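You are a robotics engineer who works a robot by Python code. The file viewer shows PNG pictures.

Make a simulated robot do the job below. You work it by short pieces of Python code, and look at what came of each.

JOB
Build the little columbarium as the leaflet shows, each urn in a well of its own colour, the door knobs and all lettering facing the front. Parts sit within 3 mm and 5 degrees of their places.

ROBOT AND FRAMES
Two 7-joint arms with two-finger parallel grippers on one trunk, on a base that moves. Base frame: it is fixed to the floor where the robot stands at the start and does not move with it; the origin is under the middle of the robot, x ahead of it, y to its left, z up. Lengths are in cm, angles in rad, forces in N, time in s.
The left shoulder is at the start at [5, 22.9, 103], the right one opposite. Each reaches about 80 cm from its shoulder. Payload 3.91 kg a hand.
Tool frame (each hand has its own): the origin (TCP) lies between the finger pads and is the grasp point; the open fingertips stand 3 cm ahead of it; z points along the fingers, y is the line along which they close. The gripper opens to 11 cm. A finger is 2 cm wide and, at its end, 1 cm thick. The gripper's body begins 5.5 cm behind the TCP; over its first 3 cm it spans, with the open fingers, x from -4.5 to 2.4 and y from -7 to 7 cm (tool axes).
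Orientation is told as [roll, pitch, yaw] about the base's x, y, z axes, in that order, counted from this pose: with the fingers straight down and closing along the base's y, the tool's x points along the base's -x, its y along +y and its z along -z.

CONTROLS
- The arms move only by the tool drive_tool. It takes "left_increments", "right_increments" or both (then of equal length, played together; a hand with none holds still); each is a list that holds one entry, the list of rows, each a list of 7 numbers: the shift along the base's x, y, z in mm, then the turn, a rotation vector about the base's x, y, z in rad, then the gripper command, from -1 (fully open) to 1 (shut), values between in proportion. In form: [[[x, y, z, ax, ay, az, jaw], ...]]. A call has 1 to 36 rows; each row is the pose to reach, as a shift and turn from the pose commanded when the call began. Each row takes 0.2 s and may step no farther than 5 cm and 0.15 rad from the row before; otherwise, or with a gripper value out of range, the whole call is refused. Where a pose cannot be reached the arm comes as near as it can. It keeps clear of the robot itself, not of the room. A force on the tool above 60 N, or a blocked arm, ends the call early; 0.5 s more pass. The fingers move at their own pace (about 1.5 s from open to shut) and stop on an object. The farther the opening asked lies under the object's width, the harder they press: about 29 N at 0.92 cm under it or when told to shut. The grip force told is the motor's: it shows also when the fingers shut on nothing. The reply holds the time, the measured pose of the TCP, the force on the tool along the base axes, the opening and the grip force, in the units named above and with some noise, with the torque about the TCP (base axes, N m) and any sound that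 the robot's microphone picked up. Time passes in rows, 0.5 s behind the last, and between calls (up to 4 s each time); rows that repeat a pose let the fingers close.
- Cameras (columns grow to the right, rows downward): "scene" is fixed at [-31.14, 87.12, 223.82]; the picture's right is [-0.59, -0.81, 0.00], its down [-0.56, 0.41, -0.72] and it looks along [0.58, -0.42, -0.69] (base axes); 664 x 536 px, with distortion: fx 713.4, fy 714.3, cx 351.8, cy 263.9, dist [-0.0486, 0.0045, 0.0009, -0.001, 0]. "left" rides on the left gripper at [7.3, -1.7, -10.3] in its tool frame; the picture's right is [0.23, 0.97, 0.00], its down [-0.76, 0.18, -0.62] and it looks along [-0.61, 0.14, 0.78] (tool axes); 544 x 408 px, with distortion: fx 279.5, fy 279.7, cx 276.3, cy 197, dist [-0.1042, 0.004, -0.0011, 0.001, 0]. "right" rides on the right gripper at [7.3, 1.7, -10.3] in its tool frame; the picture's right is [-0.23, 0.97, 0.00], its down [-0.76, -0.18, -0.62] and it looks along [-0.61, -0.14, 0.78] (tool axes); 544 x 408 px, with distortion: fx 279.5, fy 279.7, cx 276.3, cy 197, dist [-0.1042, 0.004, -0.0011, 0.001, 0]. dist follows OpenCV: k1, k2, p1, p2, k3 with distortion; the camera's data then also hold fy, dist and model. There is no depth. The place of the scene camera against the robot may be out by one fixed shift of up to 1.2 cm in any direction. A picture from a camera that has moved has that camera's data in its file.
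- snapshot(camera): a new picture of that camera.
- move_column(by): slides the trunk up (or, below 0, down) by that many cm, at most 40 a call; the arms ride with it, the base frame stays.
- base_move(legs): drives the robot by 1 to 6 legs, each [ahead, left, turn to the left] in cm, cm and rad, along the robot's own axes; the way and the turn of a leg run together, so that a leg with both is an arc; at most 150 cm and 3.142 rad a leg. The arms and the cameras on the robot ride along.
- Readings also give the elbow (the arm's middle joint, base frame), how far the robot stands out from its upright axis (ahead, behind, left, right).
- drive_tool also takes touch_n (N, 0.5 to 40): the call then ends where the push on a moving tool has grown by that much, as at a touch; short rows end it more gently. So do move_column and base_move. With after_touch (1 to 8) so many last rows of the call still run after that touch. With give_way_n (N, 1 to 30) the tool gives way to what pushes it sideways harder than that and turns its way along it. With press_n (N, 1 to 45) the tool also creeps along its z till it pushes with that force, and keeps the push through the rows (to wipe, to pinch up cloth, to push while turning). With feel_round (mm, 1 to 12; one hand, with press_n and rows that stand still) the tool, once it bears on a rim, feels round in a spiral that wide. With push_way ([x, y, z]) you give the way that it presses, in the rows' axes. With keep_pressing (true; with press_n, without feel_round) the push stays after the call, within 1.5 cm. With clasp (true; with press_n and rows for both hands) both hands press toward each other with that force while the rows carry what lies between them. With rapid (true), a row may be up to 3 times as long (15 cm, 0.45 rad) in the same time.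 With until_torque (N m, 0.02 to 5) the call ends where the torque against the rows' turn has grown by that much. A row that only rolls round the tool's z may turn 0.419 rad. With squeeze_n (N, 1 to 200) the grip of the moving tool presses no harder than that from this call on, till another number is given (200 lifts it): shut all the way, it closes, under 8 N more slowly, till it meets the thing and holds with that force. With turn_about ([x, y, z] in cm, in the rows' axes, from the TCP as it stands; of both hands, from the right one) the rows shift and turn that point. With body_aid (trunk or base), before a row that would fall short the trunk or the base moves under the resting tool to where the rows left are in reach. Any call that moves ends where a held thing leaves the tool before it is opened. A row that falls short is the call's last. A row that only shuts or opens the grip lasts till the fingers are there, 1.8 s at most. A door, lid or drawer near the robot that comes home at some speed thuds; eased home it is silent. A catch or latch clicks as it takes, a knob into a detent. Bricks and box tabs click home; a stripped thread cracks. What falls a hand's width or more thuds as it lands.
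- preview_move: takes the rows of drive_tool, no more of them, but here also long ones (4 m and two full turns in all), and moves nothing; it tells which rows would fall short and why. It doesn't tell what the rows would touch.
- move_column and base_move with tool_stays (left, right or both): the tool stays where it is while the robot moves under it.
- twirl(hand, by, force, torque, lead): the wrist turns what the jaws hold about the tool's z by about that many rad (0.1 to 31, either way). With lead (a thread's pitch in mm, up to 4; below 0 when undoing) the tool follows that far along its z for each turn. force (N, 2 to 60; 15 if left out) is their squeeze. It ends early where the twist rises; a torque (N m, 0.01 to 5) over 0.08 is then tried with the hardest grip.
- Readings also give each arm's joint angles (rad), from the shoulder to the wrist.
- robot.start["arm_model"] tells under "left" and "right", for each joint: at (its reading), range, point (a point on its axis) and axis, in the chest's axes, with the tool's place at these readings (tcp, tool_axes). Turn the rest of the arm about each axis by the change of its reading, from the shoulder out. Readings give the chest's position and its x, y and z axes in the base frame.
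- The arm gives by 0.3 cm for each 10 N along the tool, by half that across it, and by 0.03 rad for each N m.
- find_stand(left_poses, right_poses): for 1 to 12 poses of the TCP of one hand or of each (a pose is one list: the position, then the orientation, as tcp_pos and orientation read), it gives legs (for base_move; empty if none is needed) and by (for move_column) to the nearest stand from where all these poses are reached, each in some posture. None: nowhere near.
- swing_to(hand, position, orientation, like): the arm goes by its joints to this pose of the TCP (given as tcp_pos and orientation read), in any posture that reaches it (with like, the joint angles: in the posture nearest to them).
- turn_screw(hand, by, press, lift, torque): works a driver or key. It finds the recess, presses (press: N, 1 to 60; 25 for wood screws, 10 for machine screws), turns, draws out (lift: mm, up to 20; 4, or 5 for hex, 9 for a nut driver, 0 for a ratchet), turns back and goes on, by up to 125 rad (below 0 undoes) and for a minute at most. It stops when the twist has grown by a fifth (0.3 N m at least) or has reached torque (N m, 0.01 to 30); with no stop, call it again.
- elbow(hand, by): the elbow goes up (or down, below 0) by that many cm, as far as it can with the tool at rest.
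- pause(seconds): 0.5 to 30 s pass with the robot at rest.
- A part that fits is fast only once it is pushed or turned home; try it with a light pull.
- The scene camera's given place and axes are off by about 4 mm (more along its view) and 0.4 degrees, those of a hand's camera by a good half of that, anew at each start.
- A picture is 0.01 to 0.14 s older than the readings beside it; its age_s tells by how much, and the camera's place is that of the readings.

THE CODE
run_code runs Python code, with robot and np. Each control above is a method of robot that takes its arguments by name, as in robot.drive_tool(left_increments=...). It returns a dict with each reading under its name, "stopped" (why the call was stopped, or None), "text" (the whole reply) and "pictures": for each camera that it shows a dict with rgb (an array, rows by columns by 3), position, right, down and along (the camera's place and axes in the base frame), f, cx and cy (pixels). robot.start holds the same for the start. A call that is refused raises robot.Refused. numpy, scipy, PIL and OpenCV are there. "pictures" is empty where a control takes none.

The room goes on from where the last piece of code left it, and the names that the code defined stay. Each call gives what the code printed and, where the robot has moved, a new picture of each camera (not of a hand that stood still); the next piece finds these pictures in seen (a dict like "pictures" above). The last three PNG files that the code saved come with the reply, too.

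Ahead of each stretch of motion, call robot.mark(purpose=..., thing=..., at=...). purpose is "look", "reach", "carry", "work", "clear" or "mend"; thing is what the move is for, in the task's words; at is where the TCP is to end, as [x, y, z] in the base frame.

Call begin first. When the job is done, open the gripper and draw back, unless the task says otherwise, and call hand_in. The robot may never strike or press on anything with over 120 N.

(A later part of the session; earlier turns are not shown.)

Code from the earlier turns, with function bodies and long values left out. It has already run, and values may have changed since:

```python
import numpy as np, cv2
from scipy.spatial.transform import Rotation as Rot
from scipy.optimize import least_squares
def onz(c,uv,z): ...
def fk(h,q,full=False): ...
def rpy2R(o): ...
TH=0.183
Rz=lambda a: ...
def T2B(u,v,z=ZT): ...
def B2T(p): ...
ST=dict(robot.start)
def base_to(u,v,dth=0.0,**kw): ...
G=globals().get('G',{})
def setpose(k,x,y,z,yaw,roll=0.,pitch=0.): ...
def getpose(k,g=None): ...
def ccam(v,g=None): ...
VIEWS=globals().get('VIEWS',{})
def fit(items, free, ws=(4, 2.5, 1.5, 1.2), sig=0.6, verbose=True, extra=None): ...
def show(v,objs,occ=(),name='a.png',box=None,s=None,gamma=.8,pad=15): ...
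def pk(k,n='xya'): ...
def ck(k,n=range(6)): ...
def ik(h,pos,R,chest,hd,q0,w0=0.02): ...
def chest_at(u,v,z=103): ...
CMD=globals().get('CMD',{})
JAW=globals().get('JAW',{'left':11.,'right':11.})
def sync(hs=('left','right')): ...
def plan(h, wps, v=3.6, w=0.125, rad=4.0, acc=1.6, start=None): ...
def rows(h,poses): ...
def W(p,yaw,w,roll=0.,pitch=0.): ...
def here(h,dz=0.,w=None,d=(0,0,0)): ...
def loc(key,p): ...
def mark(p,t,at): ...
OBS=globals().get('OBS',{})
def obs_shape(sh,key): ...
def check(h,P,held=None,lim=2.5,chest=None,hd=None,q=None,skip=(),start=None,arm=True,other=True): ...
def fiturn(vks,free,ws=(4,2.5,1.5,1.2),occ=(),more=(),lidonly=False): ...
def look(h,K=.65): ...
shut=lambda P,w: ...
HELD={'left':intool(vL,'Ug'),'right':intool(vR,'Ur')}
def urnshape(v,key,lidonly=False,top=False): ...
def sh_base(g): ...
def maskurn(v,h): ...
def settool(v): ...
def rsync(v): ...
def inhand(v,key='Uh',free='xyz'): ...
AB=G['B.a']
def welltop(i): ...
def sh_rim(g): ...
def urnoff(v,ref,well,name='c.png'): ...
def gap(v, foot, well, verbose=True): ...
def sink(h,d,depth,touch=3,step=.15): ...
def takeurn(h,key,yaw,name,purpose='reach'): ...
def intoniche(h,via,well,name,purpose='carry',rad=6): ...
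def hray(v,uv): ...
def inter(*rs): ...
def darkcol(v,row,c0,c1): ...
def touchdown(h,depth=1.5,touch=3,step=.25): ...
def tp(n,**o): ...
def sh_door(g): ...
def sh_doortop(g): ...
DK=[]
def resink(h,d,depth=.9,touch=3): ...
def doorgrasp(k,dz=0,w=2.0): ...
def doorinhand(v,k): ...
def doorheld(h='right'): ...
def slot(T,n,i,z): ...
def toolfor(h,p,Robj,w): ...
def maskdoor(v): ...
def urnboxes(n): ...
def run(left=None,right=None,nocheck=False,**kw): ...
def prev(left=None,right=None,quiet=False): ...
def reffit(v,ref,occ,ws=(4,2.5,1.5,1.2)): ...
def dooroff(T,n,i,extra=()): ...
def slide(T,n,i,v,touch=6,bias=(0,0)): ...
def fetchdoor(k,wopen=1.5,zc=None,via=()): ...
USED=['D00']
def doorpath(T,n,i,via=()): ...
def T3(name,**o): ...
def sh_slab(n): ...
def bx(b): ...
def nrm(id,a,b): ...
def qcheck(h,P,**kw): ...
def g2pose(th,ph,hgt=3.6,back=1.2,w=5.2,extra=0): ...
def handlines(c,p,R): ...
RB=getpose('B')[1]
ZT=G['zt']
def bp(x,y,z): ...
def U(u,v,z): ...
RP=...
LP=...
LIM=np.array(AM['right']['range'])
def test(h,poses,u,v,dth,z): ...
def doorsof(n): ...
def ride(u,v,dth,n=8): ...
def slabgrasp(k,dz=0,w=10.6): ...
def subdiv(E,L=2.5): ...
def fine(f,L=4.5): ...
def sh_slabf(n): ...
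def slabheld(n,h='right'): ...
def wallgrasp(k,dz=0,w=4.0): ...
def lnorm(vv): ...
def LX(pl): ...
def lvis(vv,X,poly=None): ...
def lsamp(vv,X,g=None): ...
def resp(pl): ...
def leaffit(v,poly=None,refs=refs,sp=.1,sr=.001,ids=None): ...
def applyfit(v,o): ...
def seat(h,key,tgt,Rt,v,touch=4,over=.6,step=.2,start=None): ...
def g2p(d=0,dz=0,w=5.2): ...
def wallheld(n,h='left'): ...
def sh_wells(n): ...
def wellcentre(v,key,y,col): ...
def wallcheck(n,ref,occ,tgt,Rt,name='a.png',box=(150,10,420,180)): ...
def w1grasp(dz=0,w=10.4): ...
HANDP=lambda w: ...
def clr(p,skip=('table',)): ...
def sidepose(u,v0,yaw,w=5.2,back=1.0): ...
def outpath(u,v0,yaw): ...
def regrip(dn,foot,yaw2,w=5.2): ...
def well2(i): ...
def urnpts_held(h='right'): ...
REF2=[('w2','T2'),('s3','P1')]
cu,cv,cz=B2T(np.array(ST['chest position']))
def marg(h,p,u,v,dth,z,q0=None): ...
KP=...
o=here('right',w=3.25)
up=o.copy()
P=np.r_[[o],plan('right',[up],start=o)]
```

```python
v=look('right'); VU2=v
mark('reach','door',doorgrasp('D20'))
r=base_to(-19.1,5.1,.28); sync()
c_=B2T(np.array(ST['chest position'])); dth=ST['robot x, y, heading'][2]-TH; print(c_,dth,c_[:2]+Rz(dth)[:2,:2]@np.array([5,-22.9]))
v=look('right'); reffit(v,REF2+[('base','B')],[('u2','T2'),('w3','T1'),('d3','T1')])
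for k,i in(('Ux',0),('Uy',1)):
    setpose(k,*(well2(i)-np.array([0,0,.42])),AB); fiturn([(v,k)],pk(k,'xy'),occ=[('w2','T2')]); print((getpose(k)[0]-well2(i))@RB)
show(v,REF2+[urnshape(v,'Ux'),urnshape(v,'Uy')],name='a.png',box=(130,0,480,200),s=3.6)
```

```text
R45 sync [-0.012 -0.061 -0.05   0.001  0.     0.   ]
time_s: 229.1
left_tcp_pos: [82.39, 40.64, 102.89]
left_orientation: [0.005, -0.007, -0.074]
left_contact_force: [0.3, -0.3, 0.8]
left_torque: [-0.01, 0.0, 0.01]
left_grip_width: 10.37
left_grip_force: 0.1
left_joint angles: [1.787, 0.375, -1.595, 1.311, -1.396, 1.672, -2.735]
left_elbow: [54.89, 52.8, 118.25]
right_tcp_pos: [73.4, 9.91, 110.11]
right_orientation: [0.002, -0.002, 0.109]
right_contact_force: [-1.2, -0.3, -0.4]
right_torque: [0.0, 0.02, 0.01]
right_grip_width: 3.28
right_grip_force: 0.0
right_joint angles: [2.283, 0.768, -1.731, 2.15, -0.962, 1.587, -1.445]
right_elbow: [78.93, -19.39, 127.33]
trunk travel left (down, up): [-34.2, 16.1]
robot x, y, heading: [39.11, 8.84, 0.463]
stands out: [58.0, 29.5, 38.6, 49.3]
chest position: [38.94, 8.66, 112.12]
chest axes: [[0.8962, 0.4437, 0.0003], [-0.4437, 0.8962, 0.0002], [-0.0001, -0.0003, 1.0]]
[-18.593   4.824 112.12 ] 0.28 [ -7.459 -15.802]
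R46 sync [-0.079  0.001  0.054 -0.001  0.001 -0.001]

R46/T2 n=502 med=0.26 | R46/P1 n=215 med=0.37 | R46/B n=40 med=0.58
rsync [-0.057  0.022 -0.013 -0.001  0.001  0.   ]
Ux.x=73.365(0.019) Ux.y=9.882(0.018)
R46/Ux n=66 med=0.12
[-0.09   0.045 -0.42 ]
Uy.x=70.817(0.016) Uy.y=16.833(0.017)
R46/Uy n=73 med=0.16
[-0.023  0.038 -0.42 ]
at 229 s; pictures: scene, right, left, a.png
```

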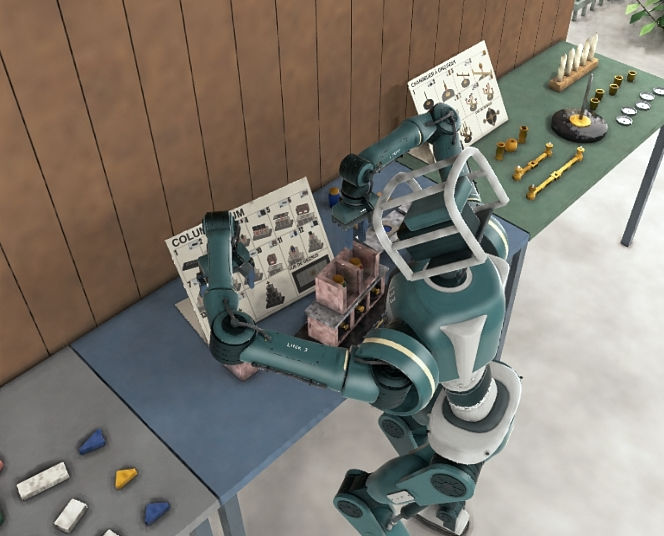

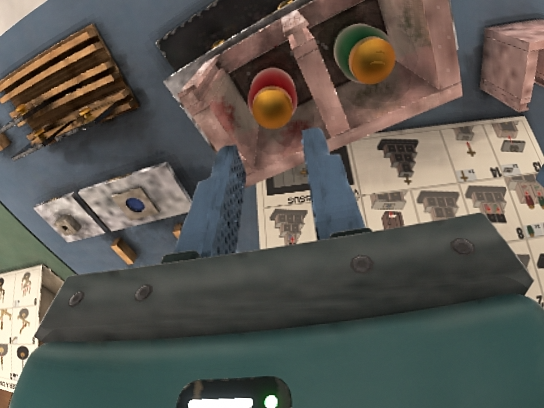

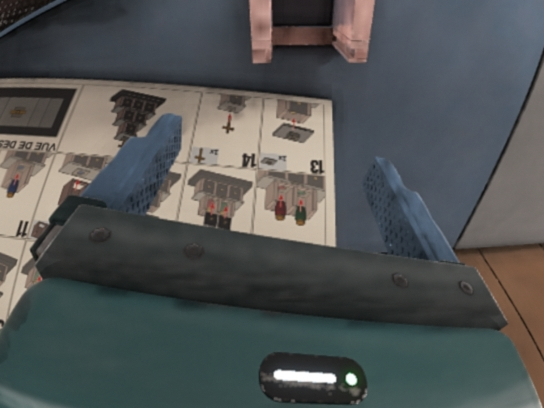

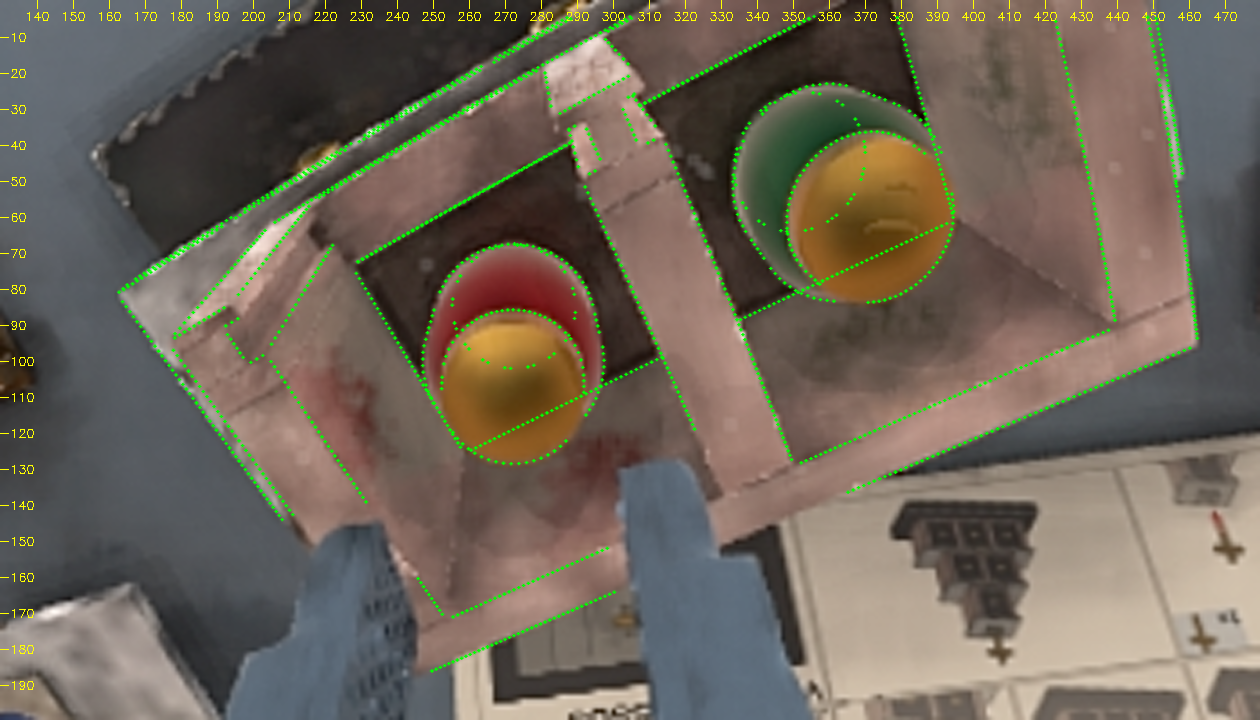

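```python
def fetchdoor2(k,pre,dry=False):
    g=doorgrasp(k); top=g.copy(); top[2]+=4.5
    st=pre[-1] if len(pre) else None
    return g,top
def pinch(k,P):
    check('right',P,skip=('rack','T2u'),lim=3); mark('reach','door',P[-1]); run(right=shut(P,0),squeeze_n=200)
    assert .4<ST['right_grip_width']<.65
    v=look('right'); rest=[('doortop',x) for x in DK if x!=k and x not in USED]; USED.append(k)
    setpose('Dg',*getpose(k)[0],G[k+'.a'])
    if rest: fit([(v,rest,[('doortop','Dg')])],ck(v['id']),ws=(3,2,1.3)); print('rsync',rsync(v))
    HELD['right']=doorinhand(v,k); show(v,[('doortop','Dg')]+rest,name='b.png',box=(200,0,430,250),s=3.5,gamma=.6); return v
g=doorgrasp('D11'); top=g.copy(); top[2]+=4.5
P1=plan('right',[W(U(18.5,-16,107.5),-.75,2.6),W(U(13,-31,99.5),-1.3,2.1),top],rad=3); P2=plan('right',[g],start=P1[-1],v=2.4,acc=1.3); P=np.r_[P1,P2]
print(USED,np.round([np.r_[B2T(p[:3]),p[5:]] for p in P],1))
v=pinch('D11',P)
```

```text
['D00', 'D01', 'D10'] [[ 15.5  -0.9 110.    0.1   3.2]
 [ 15.9  -2.9 109.7  -0.    3.1]
 [ 16.4  -5.2 109.3  -0.2   3. ]
 [ 16.8  -7.5 108.9  -0.3   2.9]
 [ 17.3  -9.8 108.5  -0.4   2.9]
 [ 17.7 -12.1 108.2  -0.5   2.8]
 [ 18.1 -14.4 107.7  -0.7   2.7]
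 [ 18.  -17.1 106.8  -0.8   2.6]
 [ 17.  -20.2 105.3  -0.9   2.5]
 [ 15.9 -23.2 103.7  -1.    2.4]
 [ 14.8 -26.2 102.1  -1.1   2.3]
 [ 13.7 -29.2 100.5  -1.2   2.2]
 [ 12.2 -31.8  98.5  -1.3   2.1]
 [ 10.7 -33.6  96.4  -1.4   2. ]
 [ 10.1 -34.3  95.7  -1.4   2. ]
 [ 10.1 -34.3  95.   -1.4   2. ]
 [ 10.1 -34.3  93.4  -1.4   2. ]
 [ 10.1 -34.3  91.8  -1.4   2. ]
 [ 10.1 -34.3  91.2  -1.4   2. ]]
right 19 rows; near: {('finger', 'T2'): (2.99, 3)} ik err 0.0 q end [ 2.051  2.321 -1.881  2.409 -1.751  1.842 -1.177]
t=233.9 right tcp=[74.25, -24.37, 90.89] o=[-0.003, 0.002, -1.386] F=[0.1, 0.2, -0.2] T=[-0.04, 0.02, -0.05] w=0.54 gf=28.8 q=[1.745, 2.26, -1.751, 2.403, -1.676, 1.623, -1.147] elb=[48.7, -39.89, 108.66] chest=[39.0, 8.78, 112.12]
   meas-cmd [-0.063  0.183 -0.265  0.001  0.003  0.001]
   >> right joints allow a turn about the tool's z of: [4.189, -1.745]
R47 sync [ 0.008  0.171 -0.076 -0.003  0.002  0.001]

R47/D20 n=10 med=0.26 | R47/D21 n=120 med=0.29
rsync [ 0.038 -0.011 -0.006  0.    -0.     0.   ]
Dg.x=74.378(0.015) Dg.y=-24.522(0.036) Dg.a=0.184(0.004)
R47/Dg n=52 med=0.19
door in hand [-0.144  0.02   8.569] [-0.003 -0.002  0.001]
at 234 s; pictures: scene, right, b.png
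```

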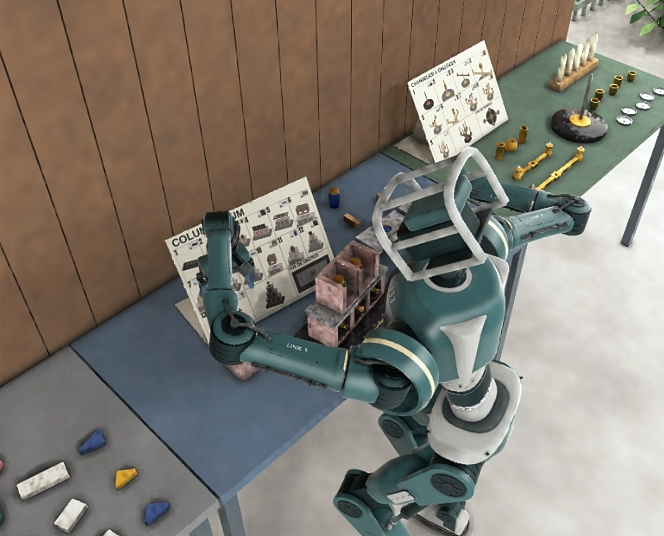

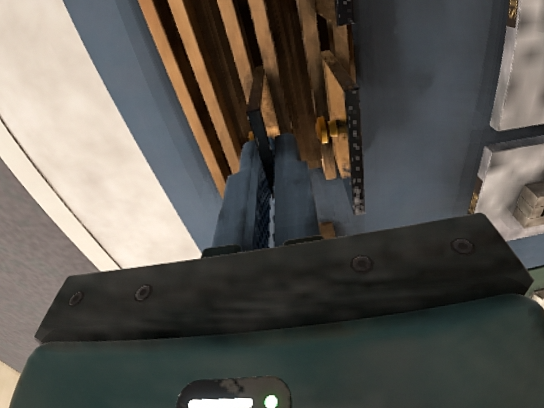

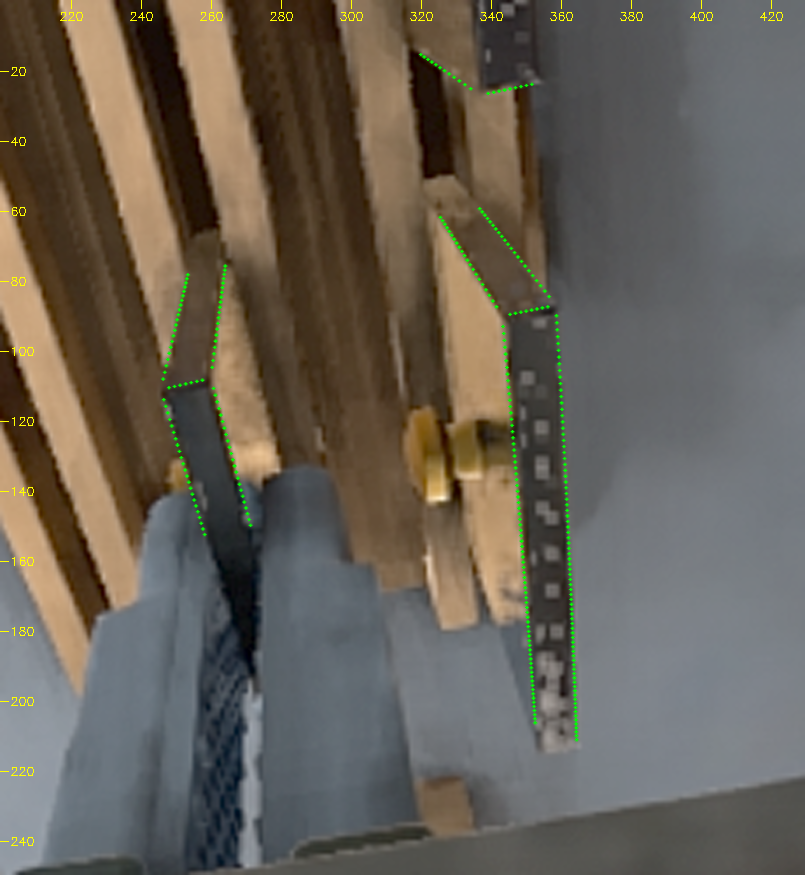

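```python
def setrack():
    OBS['rack']=[(T2B(10.1,-29.8,ZT),Rz(TH),np.array([-5.6,-9.6,0]),np.array([5.6,9.6,2.8]))]
    OBS['doors']=[b for k in DK if k not in USED for b in [(getpose(k)[0],Rz(TH),np.array([-.3,-3.4,0]),np.array([.3,3.4,7.7])),(getpose(k)[0],Rz(TH),np.array([-1.7,-.8,3]),np.array([0,.8,4.7]))]]
    if not OBS['doors']: OBS.pop('doors')
setrack()
def doorpath2(T,n,i,via,zup=100.5):
    RT=getpose(T)[1]; hov=toolfor('right',slot(T,n,i,G['wh']+.6),RT,0)
    up=here('right',w=0); up[2]=zup; top=hov.copy(); top[2]+=2.4
    P1=plan('right',[up]+list(via)+[top],rad=2.5); P2=plan('right',[hov],start=P1[-1],v=2.2,acc=1.3); return np.r_[P1,P2]
P=doorpath2('T2',2,0,[W(U(15.5,-16,113),-1.3,0)],101); check('right',P,held=doorheld(),skip=('rack',),lim=3); print(prev(right=P,quiet=True)['text'][:300])
mark('carry','door',P[-1]); run(right=P)
v,d=dooroff('T2',2,0)
```

```text
right 18 rows; near: {('finger', 'doors'): (1.77, 0), ('held', 'table'): (0.8, 0), ('held', 'doors'): (1.92, 0), ('held', 'T2'): (0.6, 17), ('held', 'T2u'): (3.0, 17)} ik err 0.0 q end [-0.206  2.566  0.837  2.215 -0.556  1.28  -0.433]
every row is in reach
t=238.6 right tcp=[69.8, 8.65, 112.12] o=[-0.005, 0.0, -1.205] F=[0.4, -1.0, -0.9] T=[-0.01, 0.02, -0.02] w=0.54 gf=29.5 q=[-0.421, 2.449, 1.072, 2.215, -0.7, 1.401, -0.26] elb=[71.58, -21.14, 134.67] chest=[38.87, 8.79, 112.22]
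   meas-cmd [-0.011 -0.033 -0.017 -0.002  0.001  0.004]
   >> right joints allow a turn about the tool's z of: [3.316, -3.142]
R48 sync [-0.007  0.042  0.05  -0.002 -0.001  0.001]

R48/T2 n=310 med=0.28
rsync [-0.009 -0.059 -0.036  0.     0.    -0.002]
door - slot [-0.035 -0.016  0.614] turn [-0.001  0.002 -0.001]
at 239 s; pictures: scene, right, a.png
```

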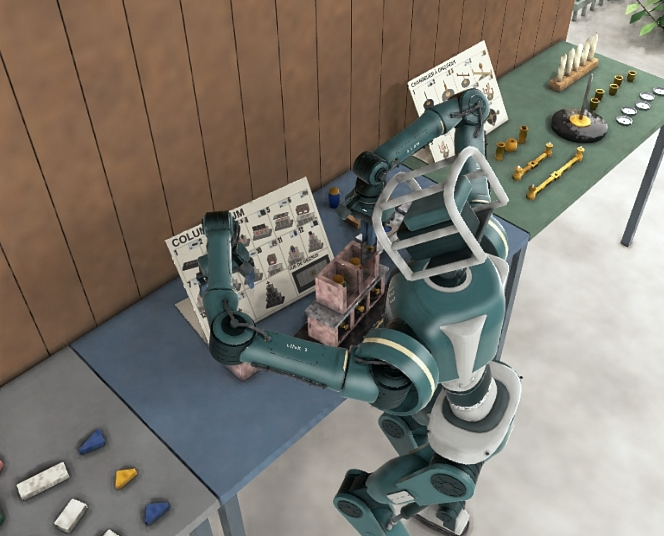

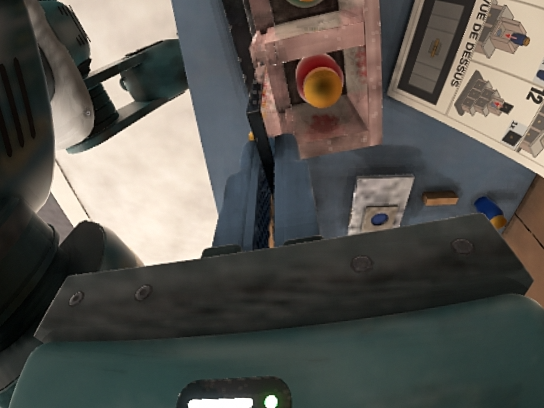

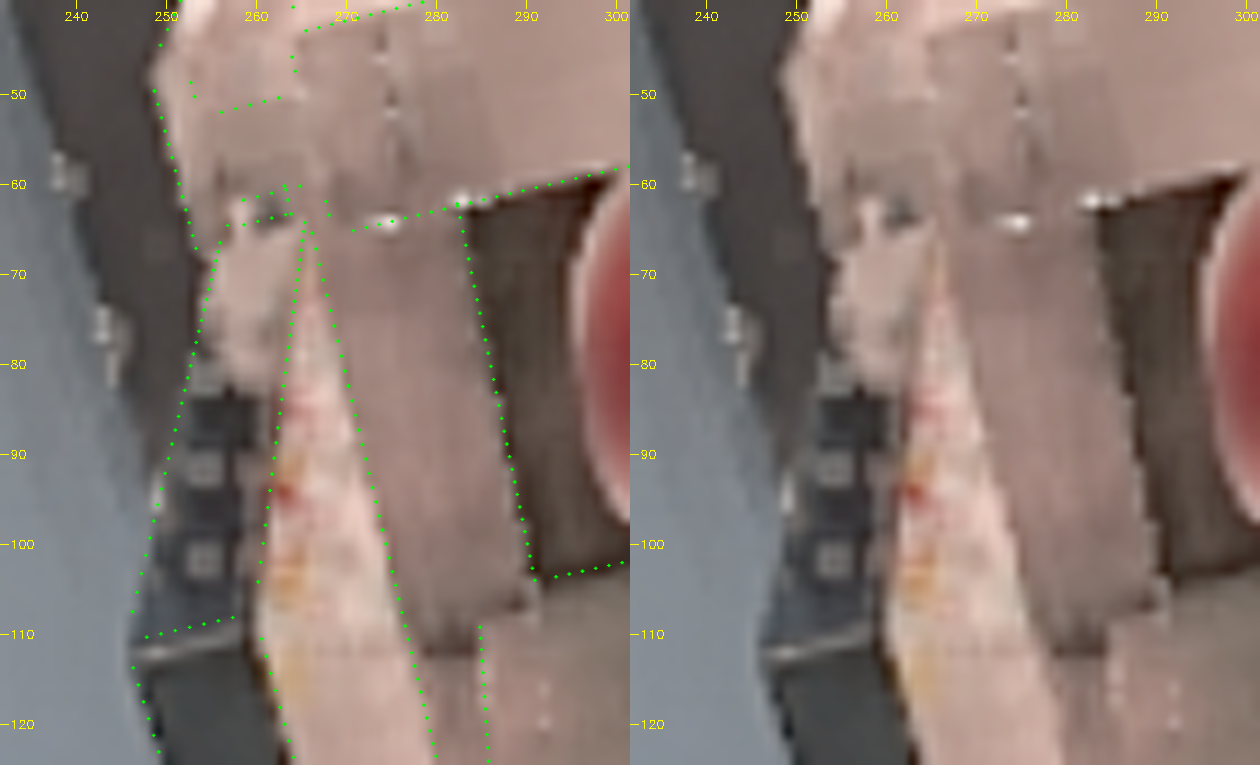

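```python
mark('carry','door',CMD['right'][:3]-np.array([0,0,8.3]))
z=slide('T2',2,0,v,bias=(0,.03))
v,d=dooroff('T2',2,0)
```

```text
t=243.8 right tcp=[69.83, 8.6, 103.68] o=[0.001, 0.002, -1.211] F=[-0.2, -0.1, 1.2] T=[0.03, -0.01, -0.02] w=0.54 gf=28.7 q=[-0.613, 2.443, 1.031, 2.375, -0.951, 1.218, -0.11] elb=[75.37, -19.49, 131.88] chest=[38.98, 8.76, 112.21]
   meas-cmd [ 0.03  -0.111  0.643  0.002 -0.004 -0.002]
STOPPED: stopped in row 23 (right hand): the force on the tool changed by as much as was asked; the commanded pose now lies on the row's line, as far along as the tool got
   >> right joints allow a turn about the tool's z of: [3.142, -2.967]
   >> stopped in row 23 (right hand): the force on the tool changed by as much as was asked; the commanded pose now lies on the row's line, as far along as the tool got
door foot now -7.83 from the wall top
R49 sync [ 0.036 -0.013  0.061  0.004 -0.    -0.001]

R49/T2 n=284 med=0.26
rsync [-0.023 -0.022 -0.031  0.     0.     0.   ]
door - slot [ 0.034 -0.004 -7.796] turn [ 0.    -0.004 -0.001]
at 244 s; pictures: scene, right, a.png
```

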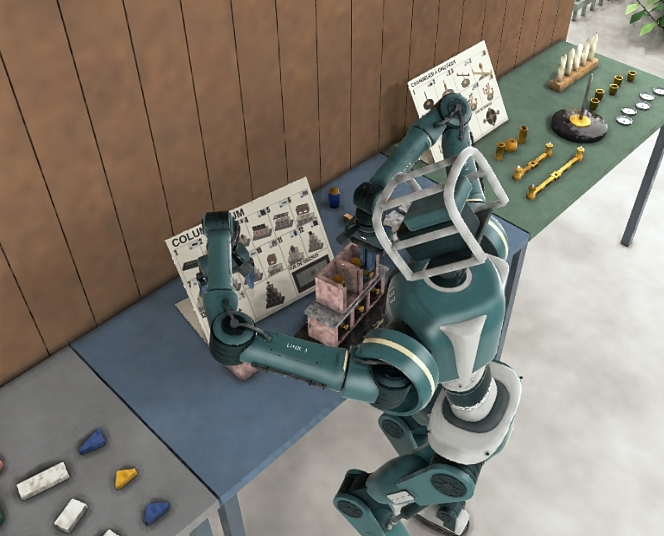

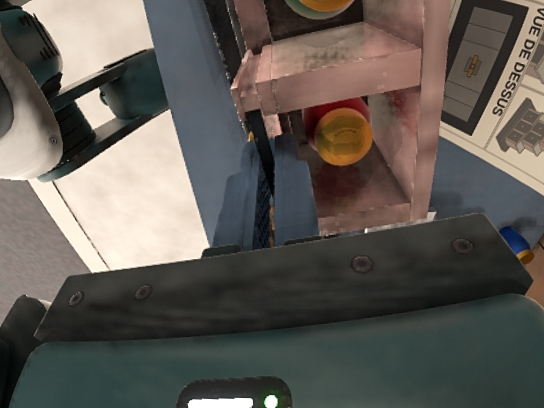

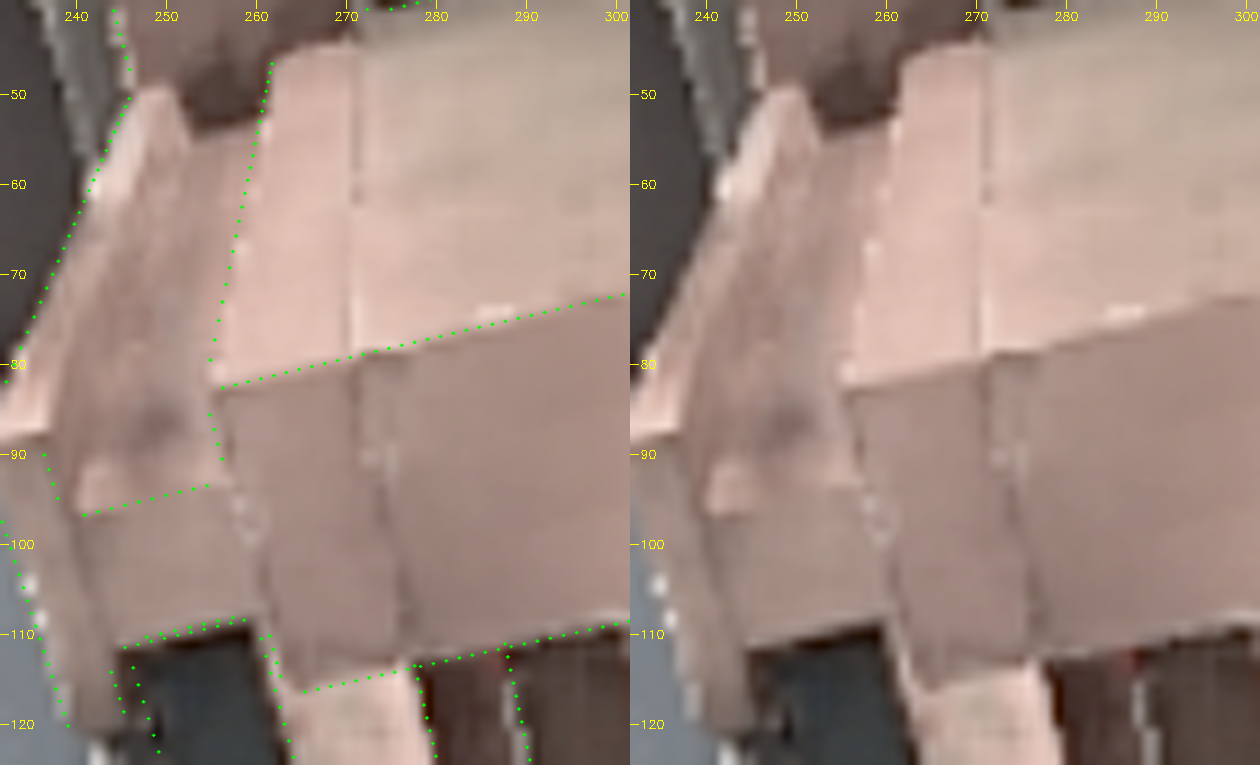

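```python
OBS['T2']=obs_shape('w2','T2')+obs_shape('d2','T2')[:2]
o=here('right',w=1.6); up=o.copy(); up[2]+=5.5
g=doorgrasp('D21'); top=g.copy(); top[2]+=4.5
P1=plan('right',[up,W(U(18,-15,107.5),-1.3,1.8),W(U(15.5,-31,99.5),-1.38,2.0),top],start=o,rad=2.5); P2=plan('right',[g],start=P1[-1],v=2.4,acc=1.3); P=np.r_[[o],P1,P2]
check('right',P[1:],start=o,skip=('rack','T2u'),lim=3); print(len(P),prev(right=P,quiet=True)['text'][:300])
hv=W(slot('T2',2,1,G['wh']+.6+8.6),AB-np.pi/2,0); t2=hv.copy(); t2[2]+=2.4; bt=hv.copy(); bt[2]-=8.5
for via in([W(U(15.5,-16,113),-1.3,0)],[W(U(21,-16,111),-1.3,0),W(U(16,0,114.5),-1.25,0)]):
    Q=np.r_[P[::2],[g,doorgrasp('D21',5),doorgrasp('D21',10)],via,[t2,hv,bt]]
    print(len(Q),prev(right=Q,quiet=True)['text'][:400])
```

```text
right 18 rows; near: {('finger', 'T2'): (0.48, 1), ('finger', 'doors'): (0.7, 17)} ik err 0.0 q end [-1.005  0.954  1.167  2.303 -1.762  1.833 -1.136]
19 every row is in reach
17 right hand would fall short: row 14, 15, 16, 17 (row 14: joint 1, 6 at its end (1 is at the shoulder); short by 18.6 cm and 0.07 rad; another posture of the arm reaches the last pose; with body_aid the robot looks for a place from which the rows are in reach)
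18 right hand would fall short: row 16, 17, 18 (row 16: joint 2 at its end (1 is at the shoulder); short by 2.2 cm and 0.017 rad; another posture of the arm reaches the last pose; with body_aid the robot looks for a place from which the rows are in reach)
at 244 s; pictures: scene
```

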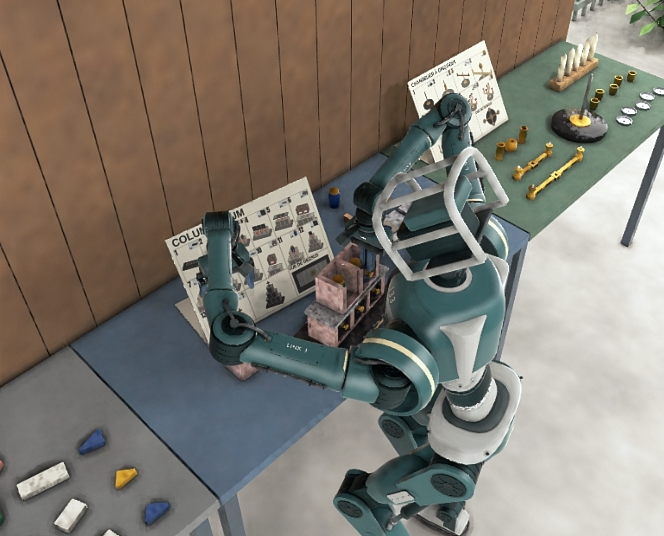

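```python
def pv(Q):
    t=robot.preview_move(right_increments=rows('right',Q))['text'] if False else prev(right=np.array(Q),quiet=True)['text']; return t[:150].replace('right hand would fall short','SHORT').replace('(1 is at the shoulder)','')
Y=-1.385
outs={'hi':[up+np.r_[0,0,3,0,0,0,0],W(U(15.5,-16,113),-1.3,2),W(U(14.1,-34.3,104),Y,2)],
      'hi2':[up+np.r_[0,0,3,0,0,0,0],W(U(14,-16,114),-1.3,2),W(U(12,-32,108),Y,2)],
      'hi3':[up+np.r_[0,0,3,0,0,0,0],W(U(12,-16,114),-1.3,2),W(U(10,-33,108),Y,2),W(U(12,-34.3,99),Y,2)]}
backs={'lo':[doorgrasp('D21',3.5),W(U(20,-32,96),Y,0),W(U(24,-20,100),-1.3,0),W(U(24,-10,110),-1.3,0),W(U(16,2,114.5),-1.25,0)],
       'mid':[doorgrasp('D21',9),W(U(21,-22,102),-1.3,0),W(U(20,-10,111),-1.3,0),W(U(14,3,114.5),-1.25,0)]}
for a,A_ in outs.items():
    for b,B_ in backs.items(): print(a,b,pv([o,up]+A_+[top,g]+B_+[t2,hv,bt]))
```

```text
hi lo every row is in reach
hi mid every row is in reach
hi2 lo every row is in reach
hi2 mid every row is in reach
hi3 lo every row is in reach
hi3 mid every row is in reach
at 244 s; pictures: scene
```

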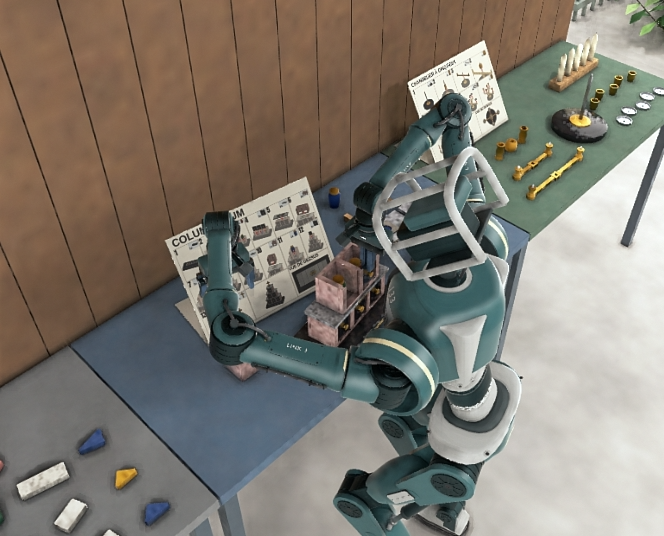

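```python
P1=plan('right',[up+np.r_[0,0,3,0,0,0,0],W(U(14,-16,114),-1.3,2),W(U(12.5,-33,108),Y,2),top],start=o,rad=4); P2=plan('right',[g],start=P1[-1],v=2.4,acc=1.3); P=np.r_[[o],P1,P2]
t=pv(list(P)+backs['mid']+[t2,hv,bt]); print(len(P),t); assert 'every row' in t
JAW['right']=1.6 if False else JAW['right']
v=pinch('D21',P); setrack()
```

```text
22 every row is in reach
right 22 rows; near: {('finger', 'T2'): (-0.04, 0), ('finger', 'doors'): (0.7, 21)} ik err 0.0 q end [ 1.032  2.133 -1.325  2.303 -1.506  1.222 -1.098]
t=250.4 right tcp=[78.44, -24.06, 91.12] o=[0.0, -0.002, -1.385] F=[0.8, 0.9, 0.2] T=[-0.01, 0.01, 0.06] w=0.54 gf=29.4 q=[1.025, 2.129, -1.312, 2.295, -1.497, 1.227, -1.107] elb=[54.65, -39.6, 119.89] chest=[38.95, 8.78, 111.97]
   meas-cmd [ 0.204 -0.252 -0.035 -0.002 -0.     0.002]
   >> right joints allow a turn about the tool's z of: [4.014, -1.92]
R50 sync [ 0.119 -0.049  0.085 -0.    -0.002  0.002]

R50/D20 n=9 med=0.28
rsync [-0.038 -0.074  0.018 -0.    -0.     0.   ]
Dg.x=78.292(0.014) Dg.y=-23.826(0.034) Dg.a=0.184(0.004)
R50/Dg n=56 med=0.17
door in hand [ 0.132 -0.001  8.754] [-0.     0.003  0.002]
at 250 s; pictures: scene, right, b.png
```

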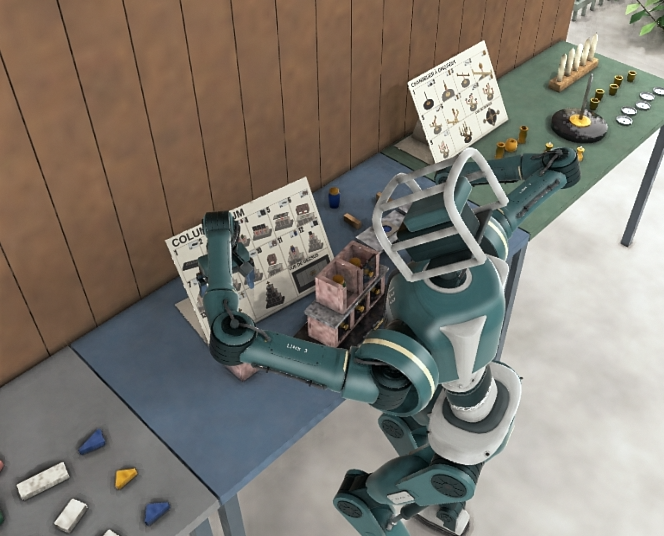

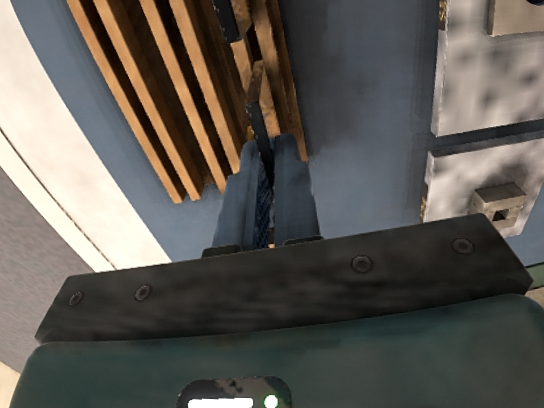

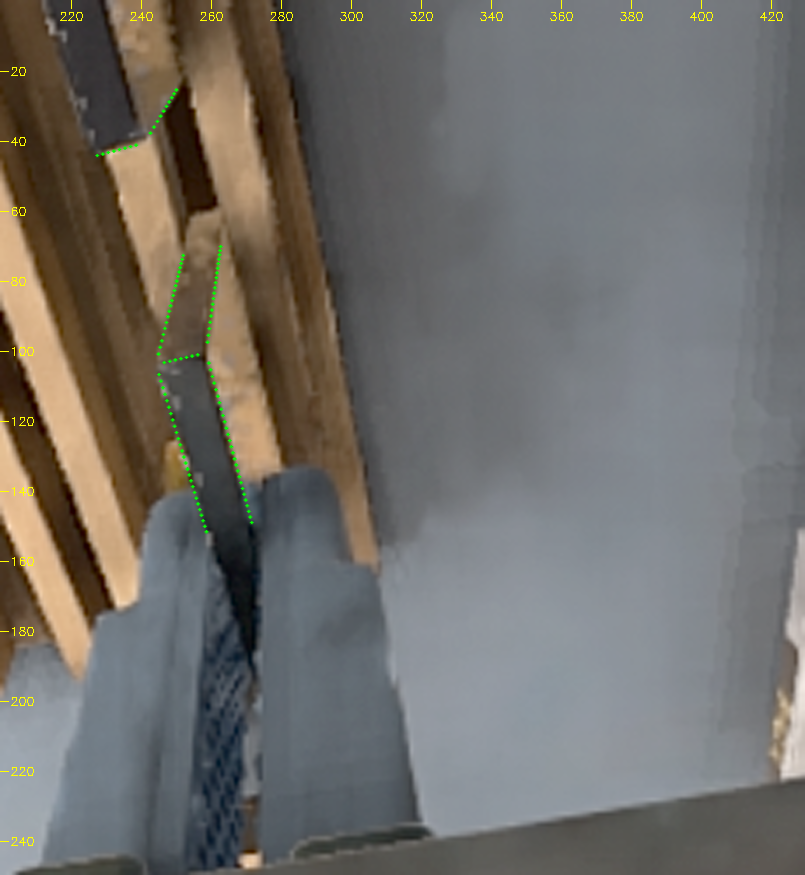

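```python
far=W(U(12,16,112),-1.2,0)
cands={'mid':(100.5,[W(U(21,-22,102),-1.3,0),W(U(20,-10,112),-1.3,0)]),'lo':(95.5,[W(U(21,-32,97),Y,0),W(U(24,-20,101),-1.3,0),W(U(22,-9,112),-1.3,0)])}
PP={}
for k,(zu,via) in cands.items():
    P=doorpath2('T2',2,1,via,zu); PP[k]=P; print(k,len(P),pv(list(P)+[bt]),'|',pv(list(P)+[far])); check('right',P,held=doorheld(),skip=('rack',),lim=3)
```

```text
mid 21 every row is in reach | every row is in reach
right 21 rows; near: {('held', 'table'): (0.8, 0), ('held', 'doors'): (1.42, 3), ('held', 'T2'): (0.6, 20), ('held', 'T2u'): (2.86, 12)} ik err 0.0 q end [ 1.963  0.482 -1.259  2.079 -1.01   1.806  0.251]
lo 21 every row is in reach | every row is in reach
right 21 rows; near: {('held', 'table'): (0.81, 0), ('held', 'doors'): (2.04, 1), ('held', 'T2'): (0.47, 12), ('held', 'T2u'): (2.89, 13)} ik err 0.0 q end [ 1.96   0.481 -1.256  2.079 -1.012  1.808  0.252]
at 250 s; pictures: scene
```

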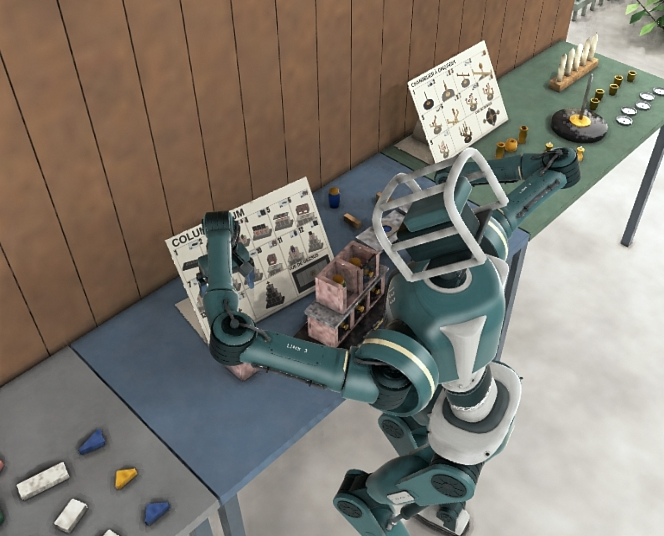

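```python
P=doorpath2('T2',2,1,[W(U(21.5,-23,103),-1.3,0),W(U(20,-11,114.8),-1.3,0)],100.8)
t1,t2_=pv(list(P)+[bt]),pv(list(P)+[far]); print(t1,t2_); assert 'every' in t1 and 'every' in t2_
check('right',P[:-3],held=doorheld(),skip=('rack',),lim=3)
mark('carry','door',P[-1]); run(right=P)
v,d=dooroff('T2',2,1,extra=[('d1','Dref')] if 0 else ())
```

```text
every row is in reach every row is in reach
right 18 rows; near: {('held', 'table'): (0.81, 0), ('held', 'doors'): (1.74, 3)} ik err 0.0 q end [ 2.117  0.498 -1.352  2.023 -0.917  1.759  0.173]
t=255.2 right tcp=[67.35, 15.53, 112.08] o=[0.001, -0.003, -1.21] F=[0.9, -1.0, -1.0] T=[0.01, -0.01, -0.01] w=0.54 gf=28.6 q=[2.14, 0.511, -1.454, 2.08, -0.944, 1.658, 0.154] elb=[80.72, -11.15, 127.44] chest=[38.97, 8.77, 112.24]
   meas-cmd [ 0.069  0.135 -0.242  0.    -0.001 -0.002]
   >> right joints allow a turn about the tool's z of: [3.491, -3.316]
R51 sync [-0.027  0.162 -0.013  0.001  0.    -0.002]

R51/T2 n=344 med=0.20
rsync [ 0.044  0.034 -0.011 -0.     0.001 -0.   ]
door - slot [0.09  0.189 0.576] turn [ 0.001 -0.001 -0.002]
at 255 s; pictures: scene, right, a.png
```

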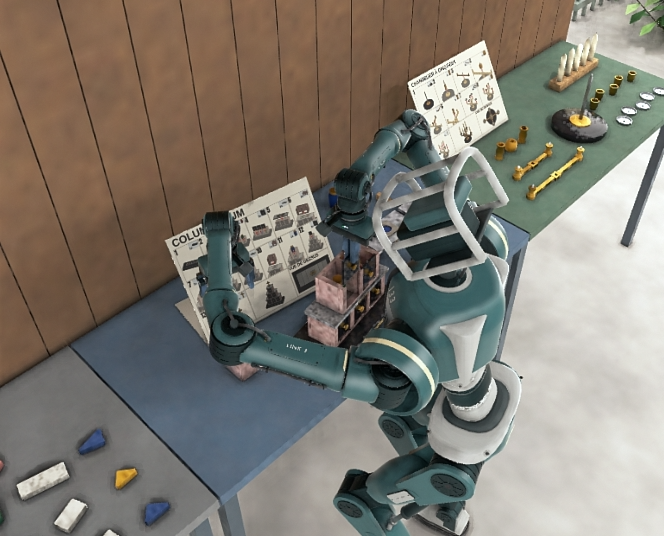

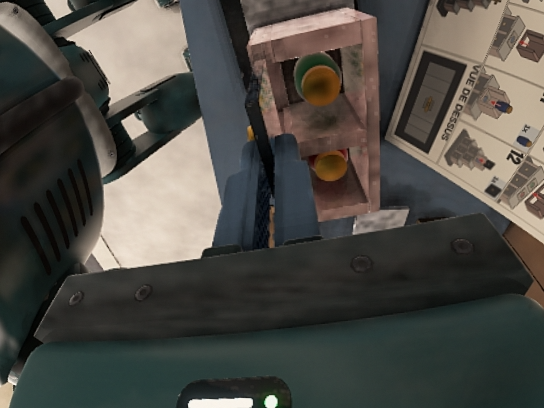

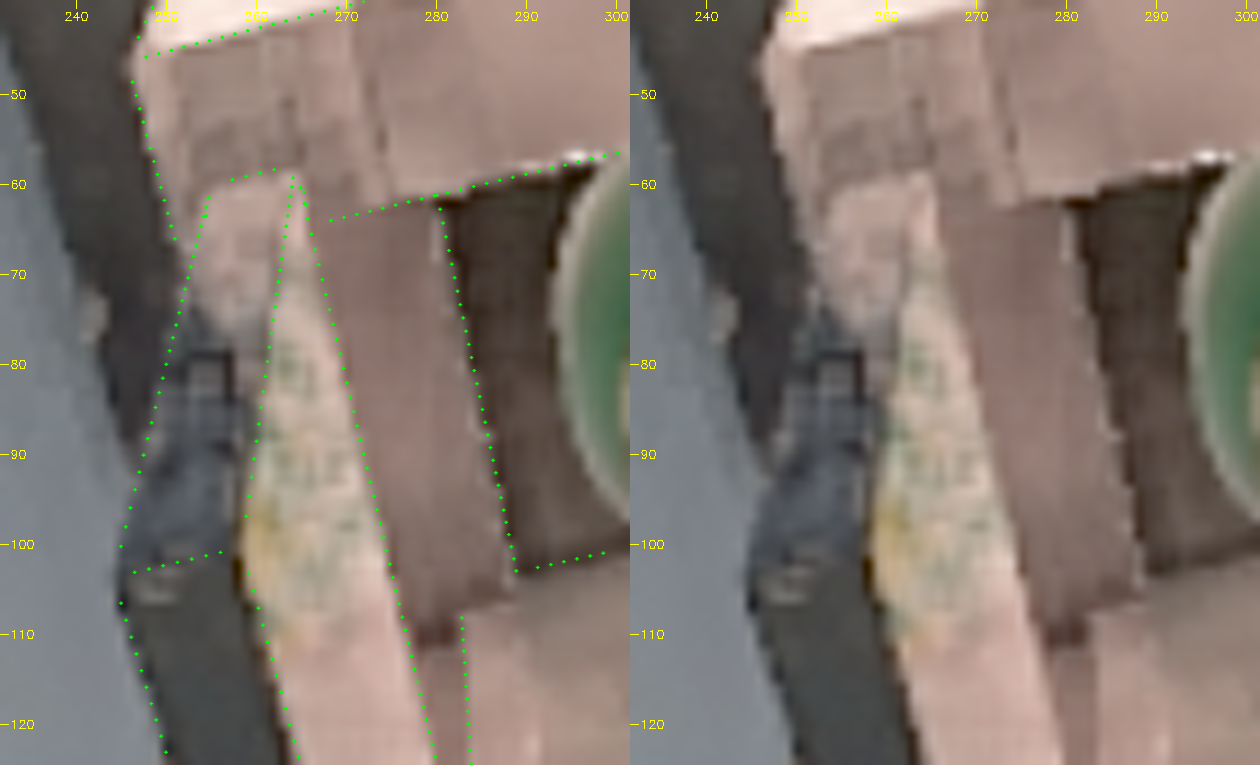

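```python
mark('carry','door',CMD['right'][:3]-np.array([0,0,8.3]))
z=slide('T2',2,1,v)
v,d=dooroff('T2',2,1)
```

```text
t=260.4 right tcp=[67.41, 15.42, 103.87] o=[0.001, -0.003, -1.21] F=[-0.7, -0.4, 0.4] T=[0.02, -0.01, -0.01] w=0.54 gf=28.7 q=[2.011, 0.524, -1.581, 2.236, -1.143, 1.504, 0.223] elb=[82.05, -10.84, 123.97] chest=[38.96, 8.77, 112.21]
   meas-cmd [ 0.129  0.025  0.648  0.    -0.001 -0.002]
STOPPED: stopped in row 23 (right hand): the force on the tool changed by as much as was asked; the commanded pose now lies on the row's line, as far along as the tool got
   >> right joints allow a turn about the tool's z of: [3.665, -3.316]
   >> stopped in row 23 (right hand): the force on the tool changed by as much as was asked; the commanded pose now lies on the row's line, as far along as the tool got
door foot now -7.63 from the wall top
R52 sync [ 0.01   0.089 -0.088  0.002 -0.    -0.002]

R52/T2 n=349 med=0.18
rsync [-0.041 -0.109 -0.084  0.     0.001 -0.001]
door - slot [-0.02  -0.003 -7.805] turn [ 0.    -0.002 -0.003]
at 260 s; pictures: scene, right, a.png
```

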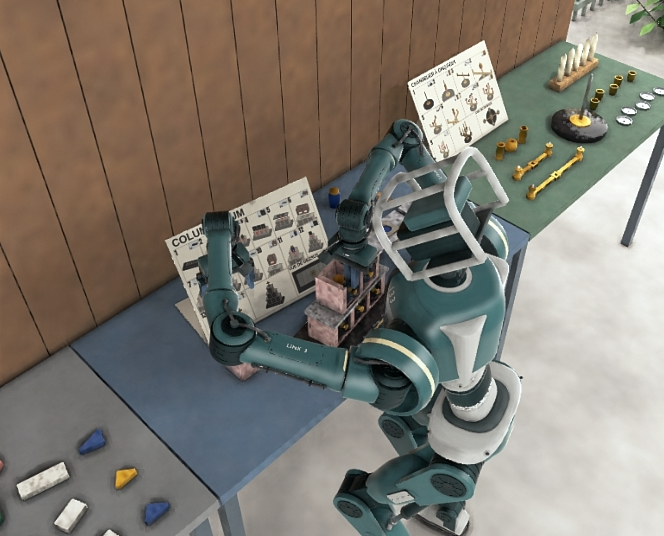

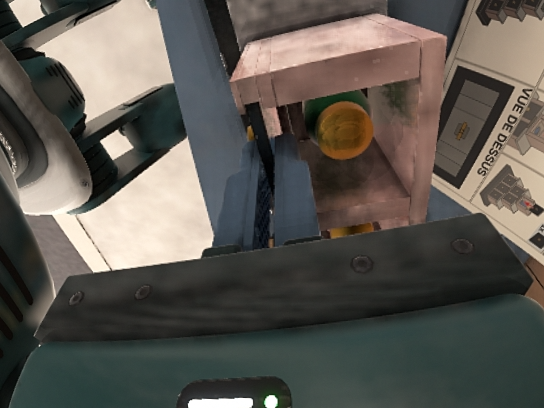

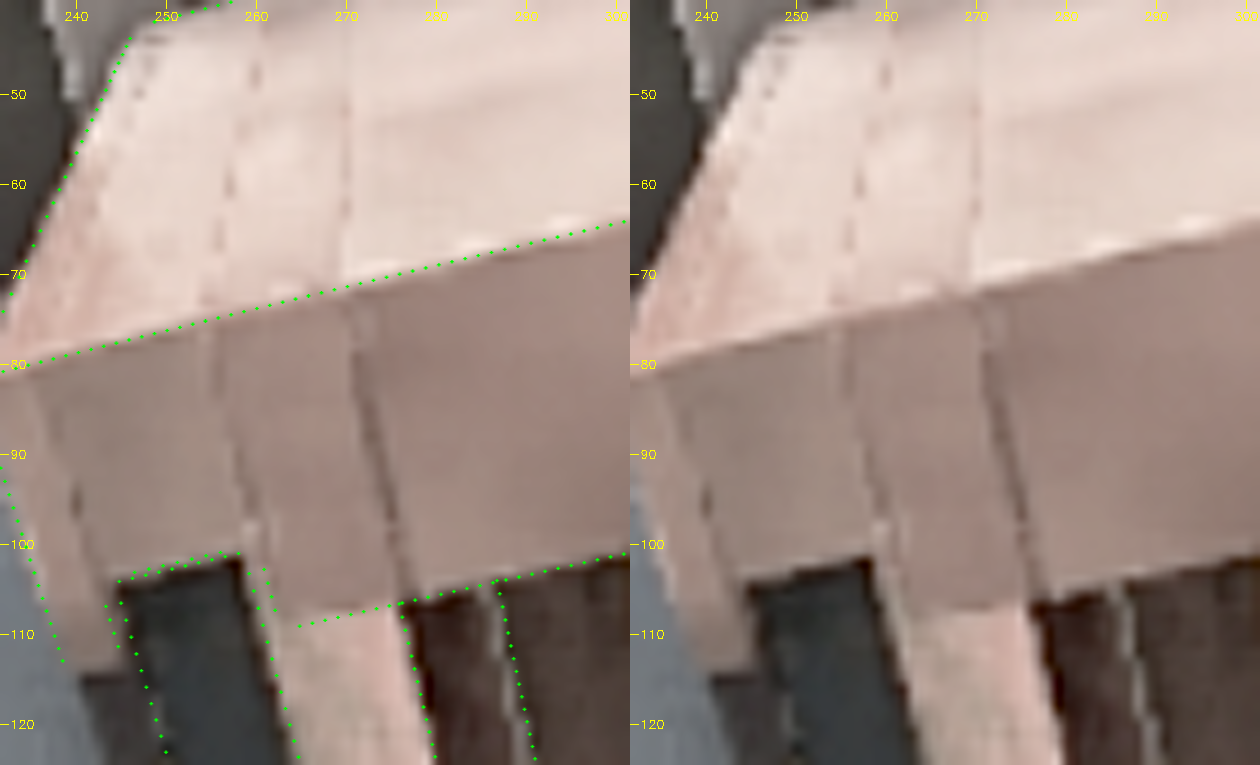

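```python
OBS['T2']=obs_shape('w2','T2')+obs_shape('d2','T2')
for p in((38,231),(51,228),(52,258),(66,253),(113,229),(128,226),(123,256),(137,253)): print(np.round(B2T(onz(ccam(VIEWS['R44']),p,ZT+1.5)),1),end=' ')
o=here('right',w=1.6); up=o.copy(); up[2]+=6
hov=slabgrasp('S2',3.6); top=slabgrasp('S2',8)
P=np.r_[[o],plan('right',[up,W(U(21,-12,108),-1.3,6),top,hov],start=o,rad=3)]
print(); check('right',np.r_[P[1:],[slabgrasp('S2')]],start=o,skip=('T2u',),lim=3.5)
mark('reach','slab with one well',slabgrasp('S2')); run(right=P)
v=look('right'); s0=getpose('S2')[0].copy()
fit([(v,[('s2','S2'),('s1','S1')])],pk('S2')+pk('S1')+ck(v['id']),ws=(4,3,2,1.3)); print(getpose('S2')[0]-s0,rsync(v))
show(v,[('s2','S2'),('s1','S1')],name='a.png',box=(0,0,544,270),s=2.4)
```

```text
[ 37.  -41.   83.5] [ 36.4 -37.8  83.5] [ 44.  -42.6  83.5] [ 42.6 -38.6  83.5] [ 37.  -26.6  83.5] [ 36.4 -23.8  83.5] [ 43.5 -27.7  83.5] [ 42.8 -24.8  83.5] 
right 18 rows; near: {('finger', 'T2'): (0.47, 0), ('finger', 'slab2'): (0.6, 17), ('finger', 'battens'): (0.36, 17), ('finger', 'table'): (1.45, 17)} ik err 0.0 q end [ 1.658  1.525 -1.877  1.89  -1.637  1.361 -0.92 ]
t=265.0 right tcp=[91.58, -15.26, 89.92] o=[-0.001, -0.004, -1.384] F=[-0.1, 0.0, 0.2] T=[0.01, 0.01, 0.0] w=10.56 gf=0.0 q=[1.592, 1.538, -1.7, 1.908, -1.609, 1.471, -0.927] elb=[70.08, -35.91, 111.78] chest=[38.97, 8.76, 112.27]
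   meas-cmd [-0.048 -0.032 -0.202 -0.004  0.     0.004]
   >> right joints allow a turn about the tool's z of: [3.84, -2.094]
R53 sync [-0.02   0.062 -0.038 -0.001 -0.004  0.004]

R53/S2 n=349 med=0.23
[0.019 0.008 0.   ] [ 0.002 -0.001  0.028  0.    -0.    -0.   ]
at 265 s; pictures: scene, right, a.png
```

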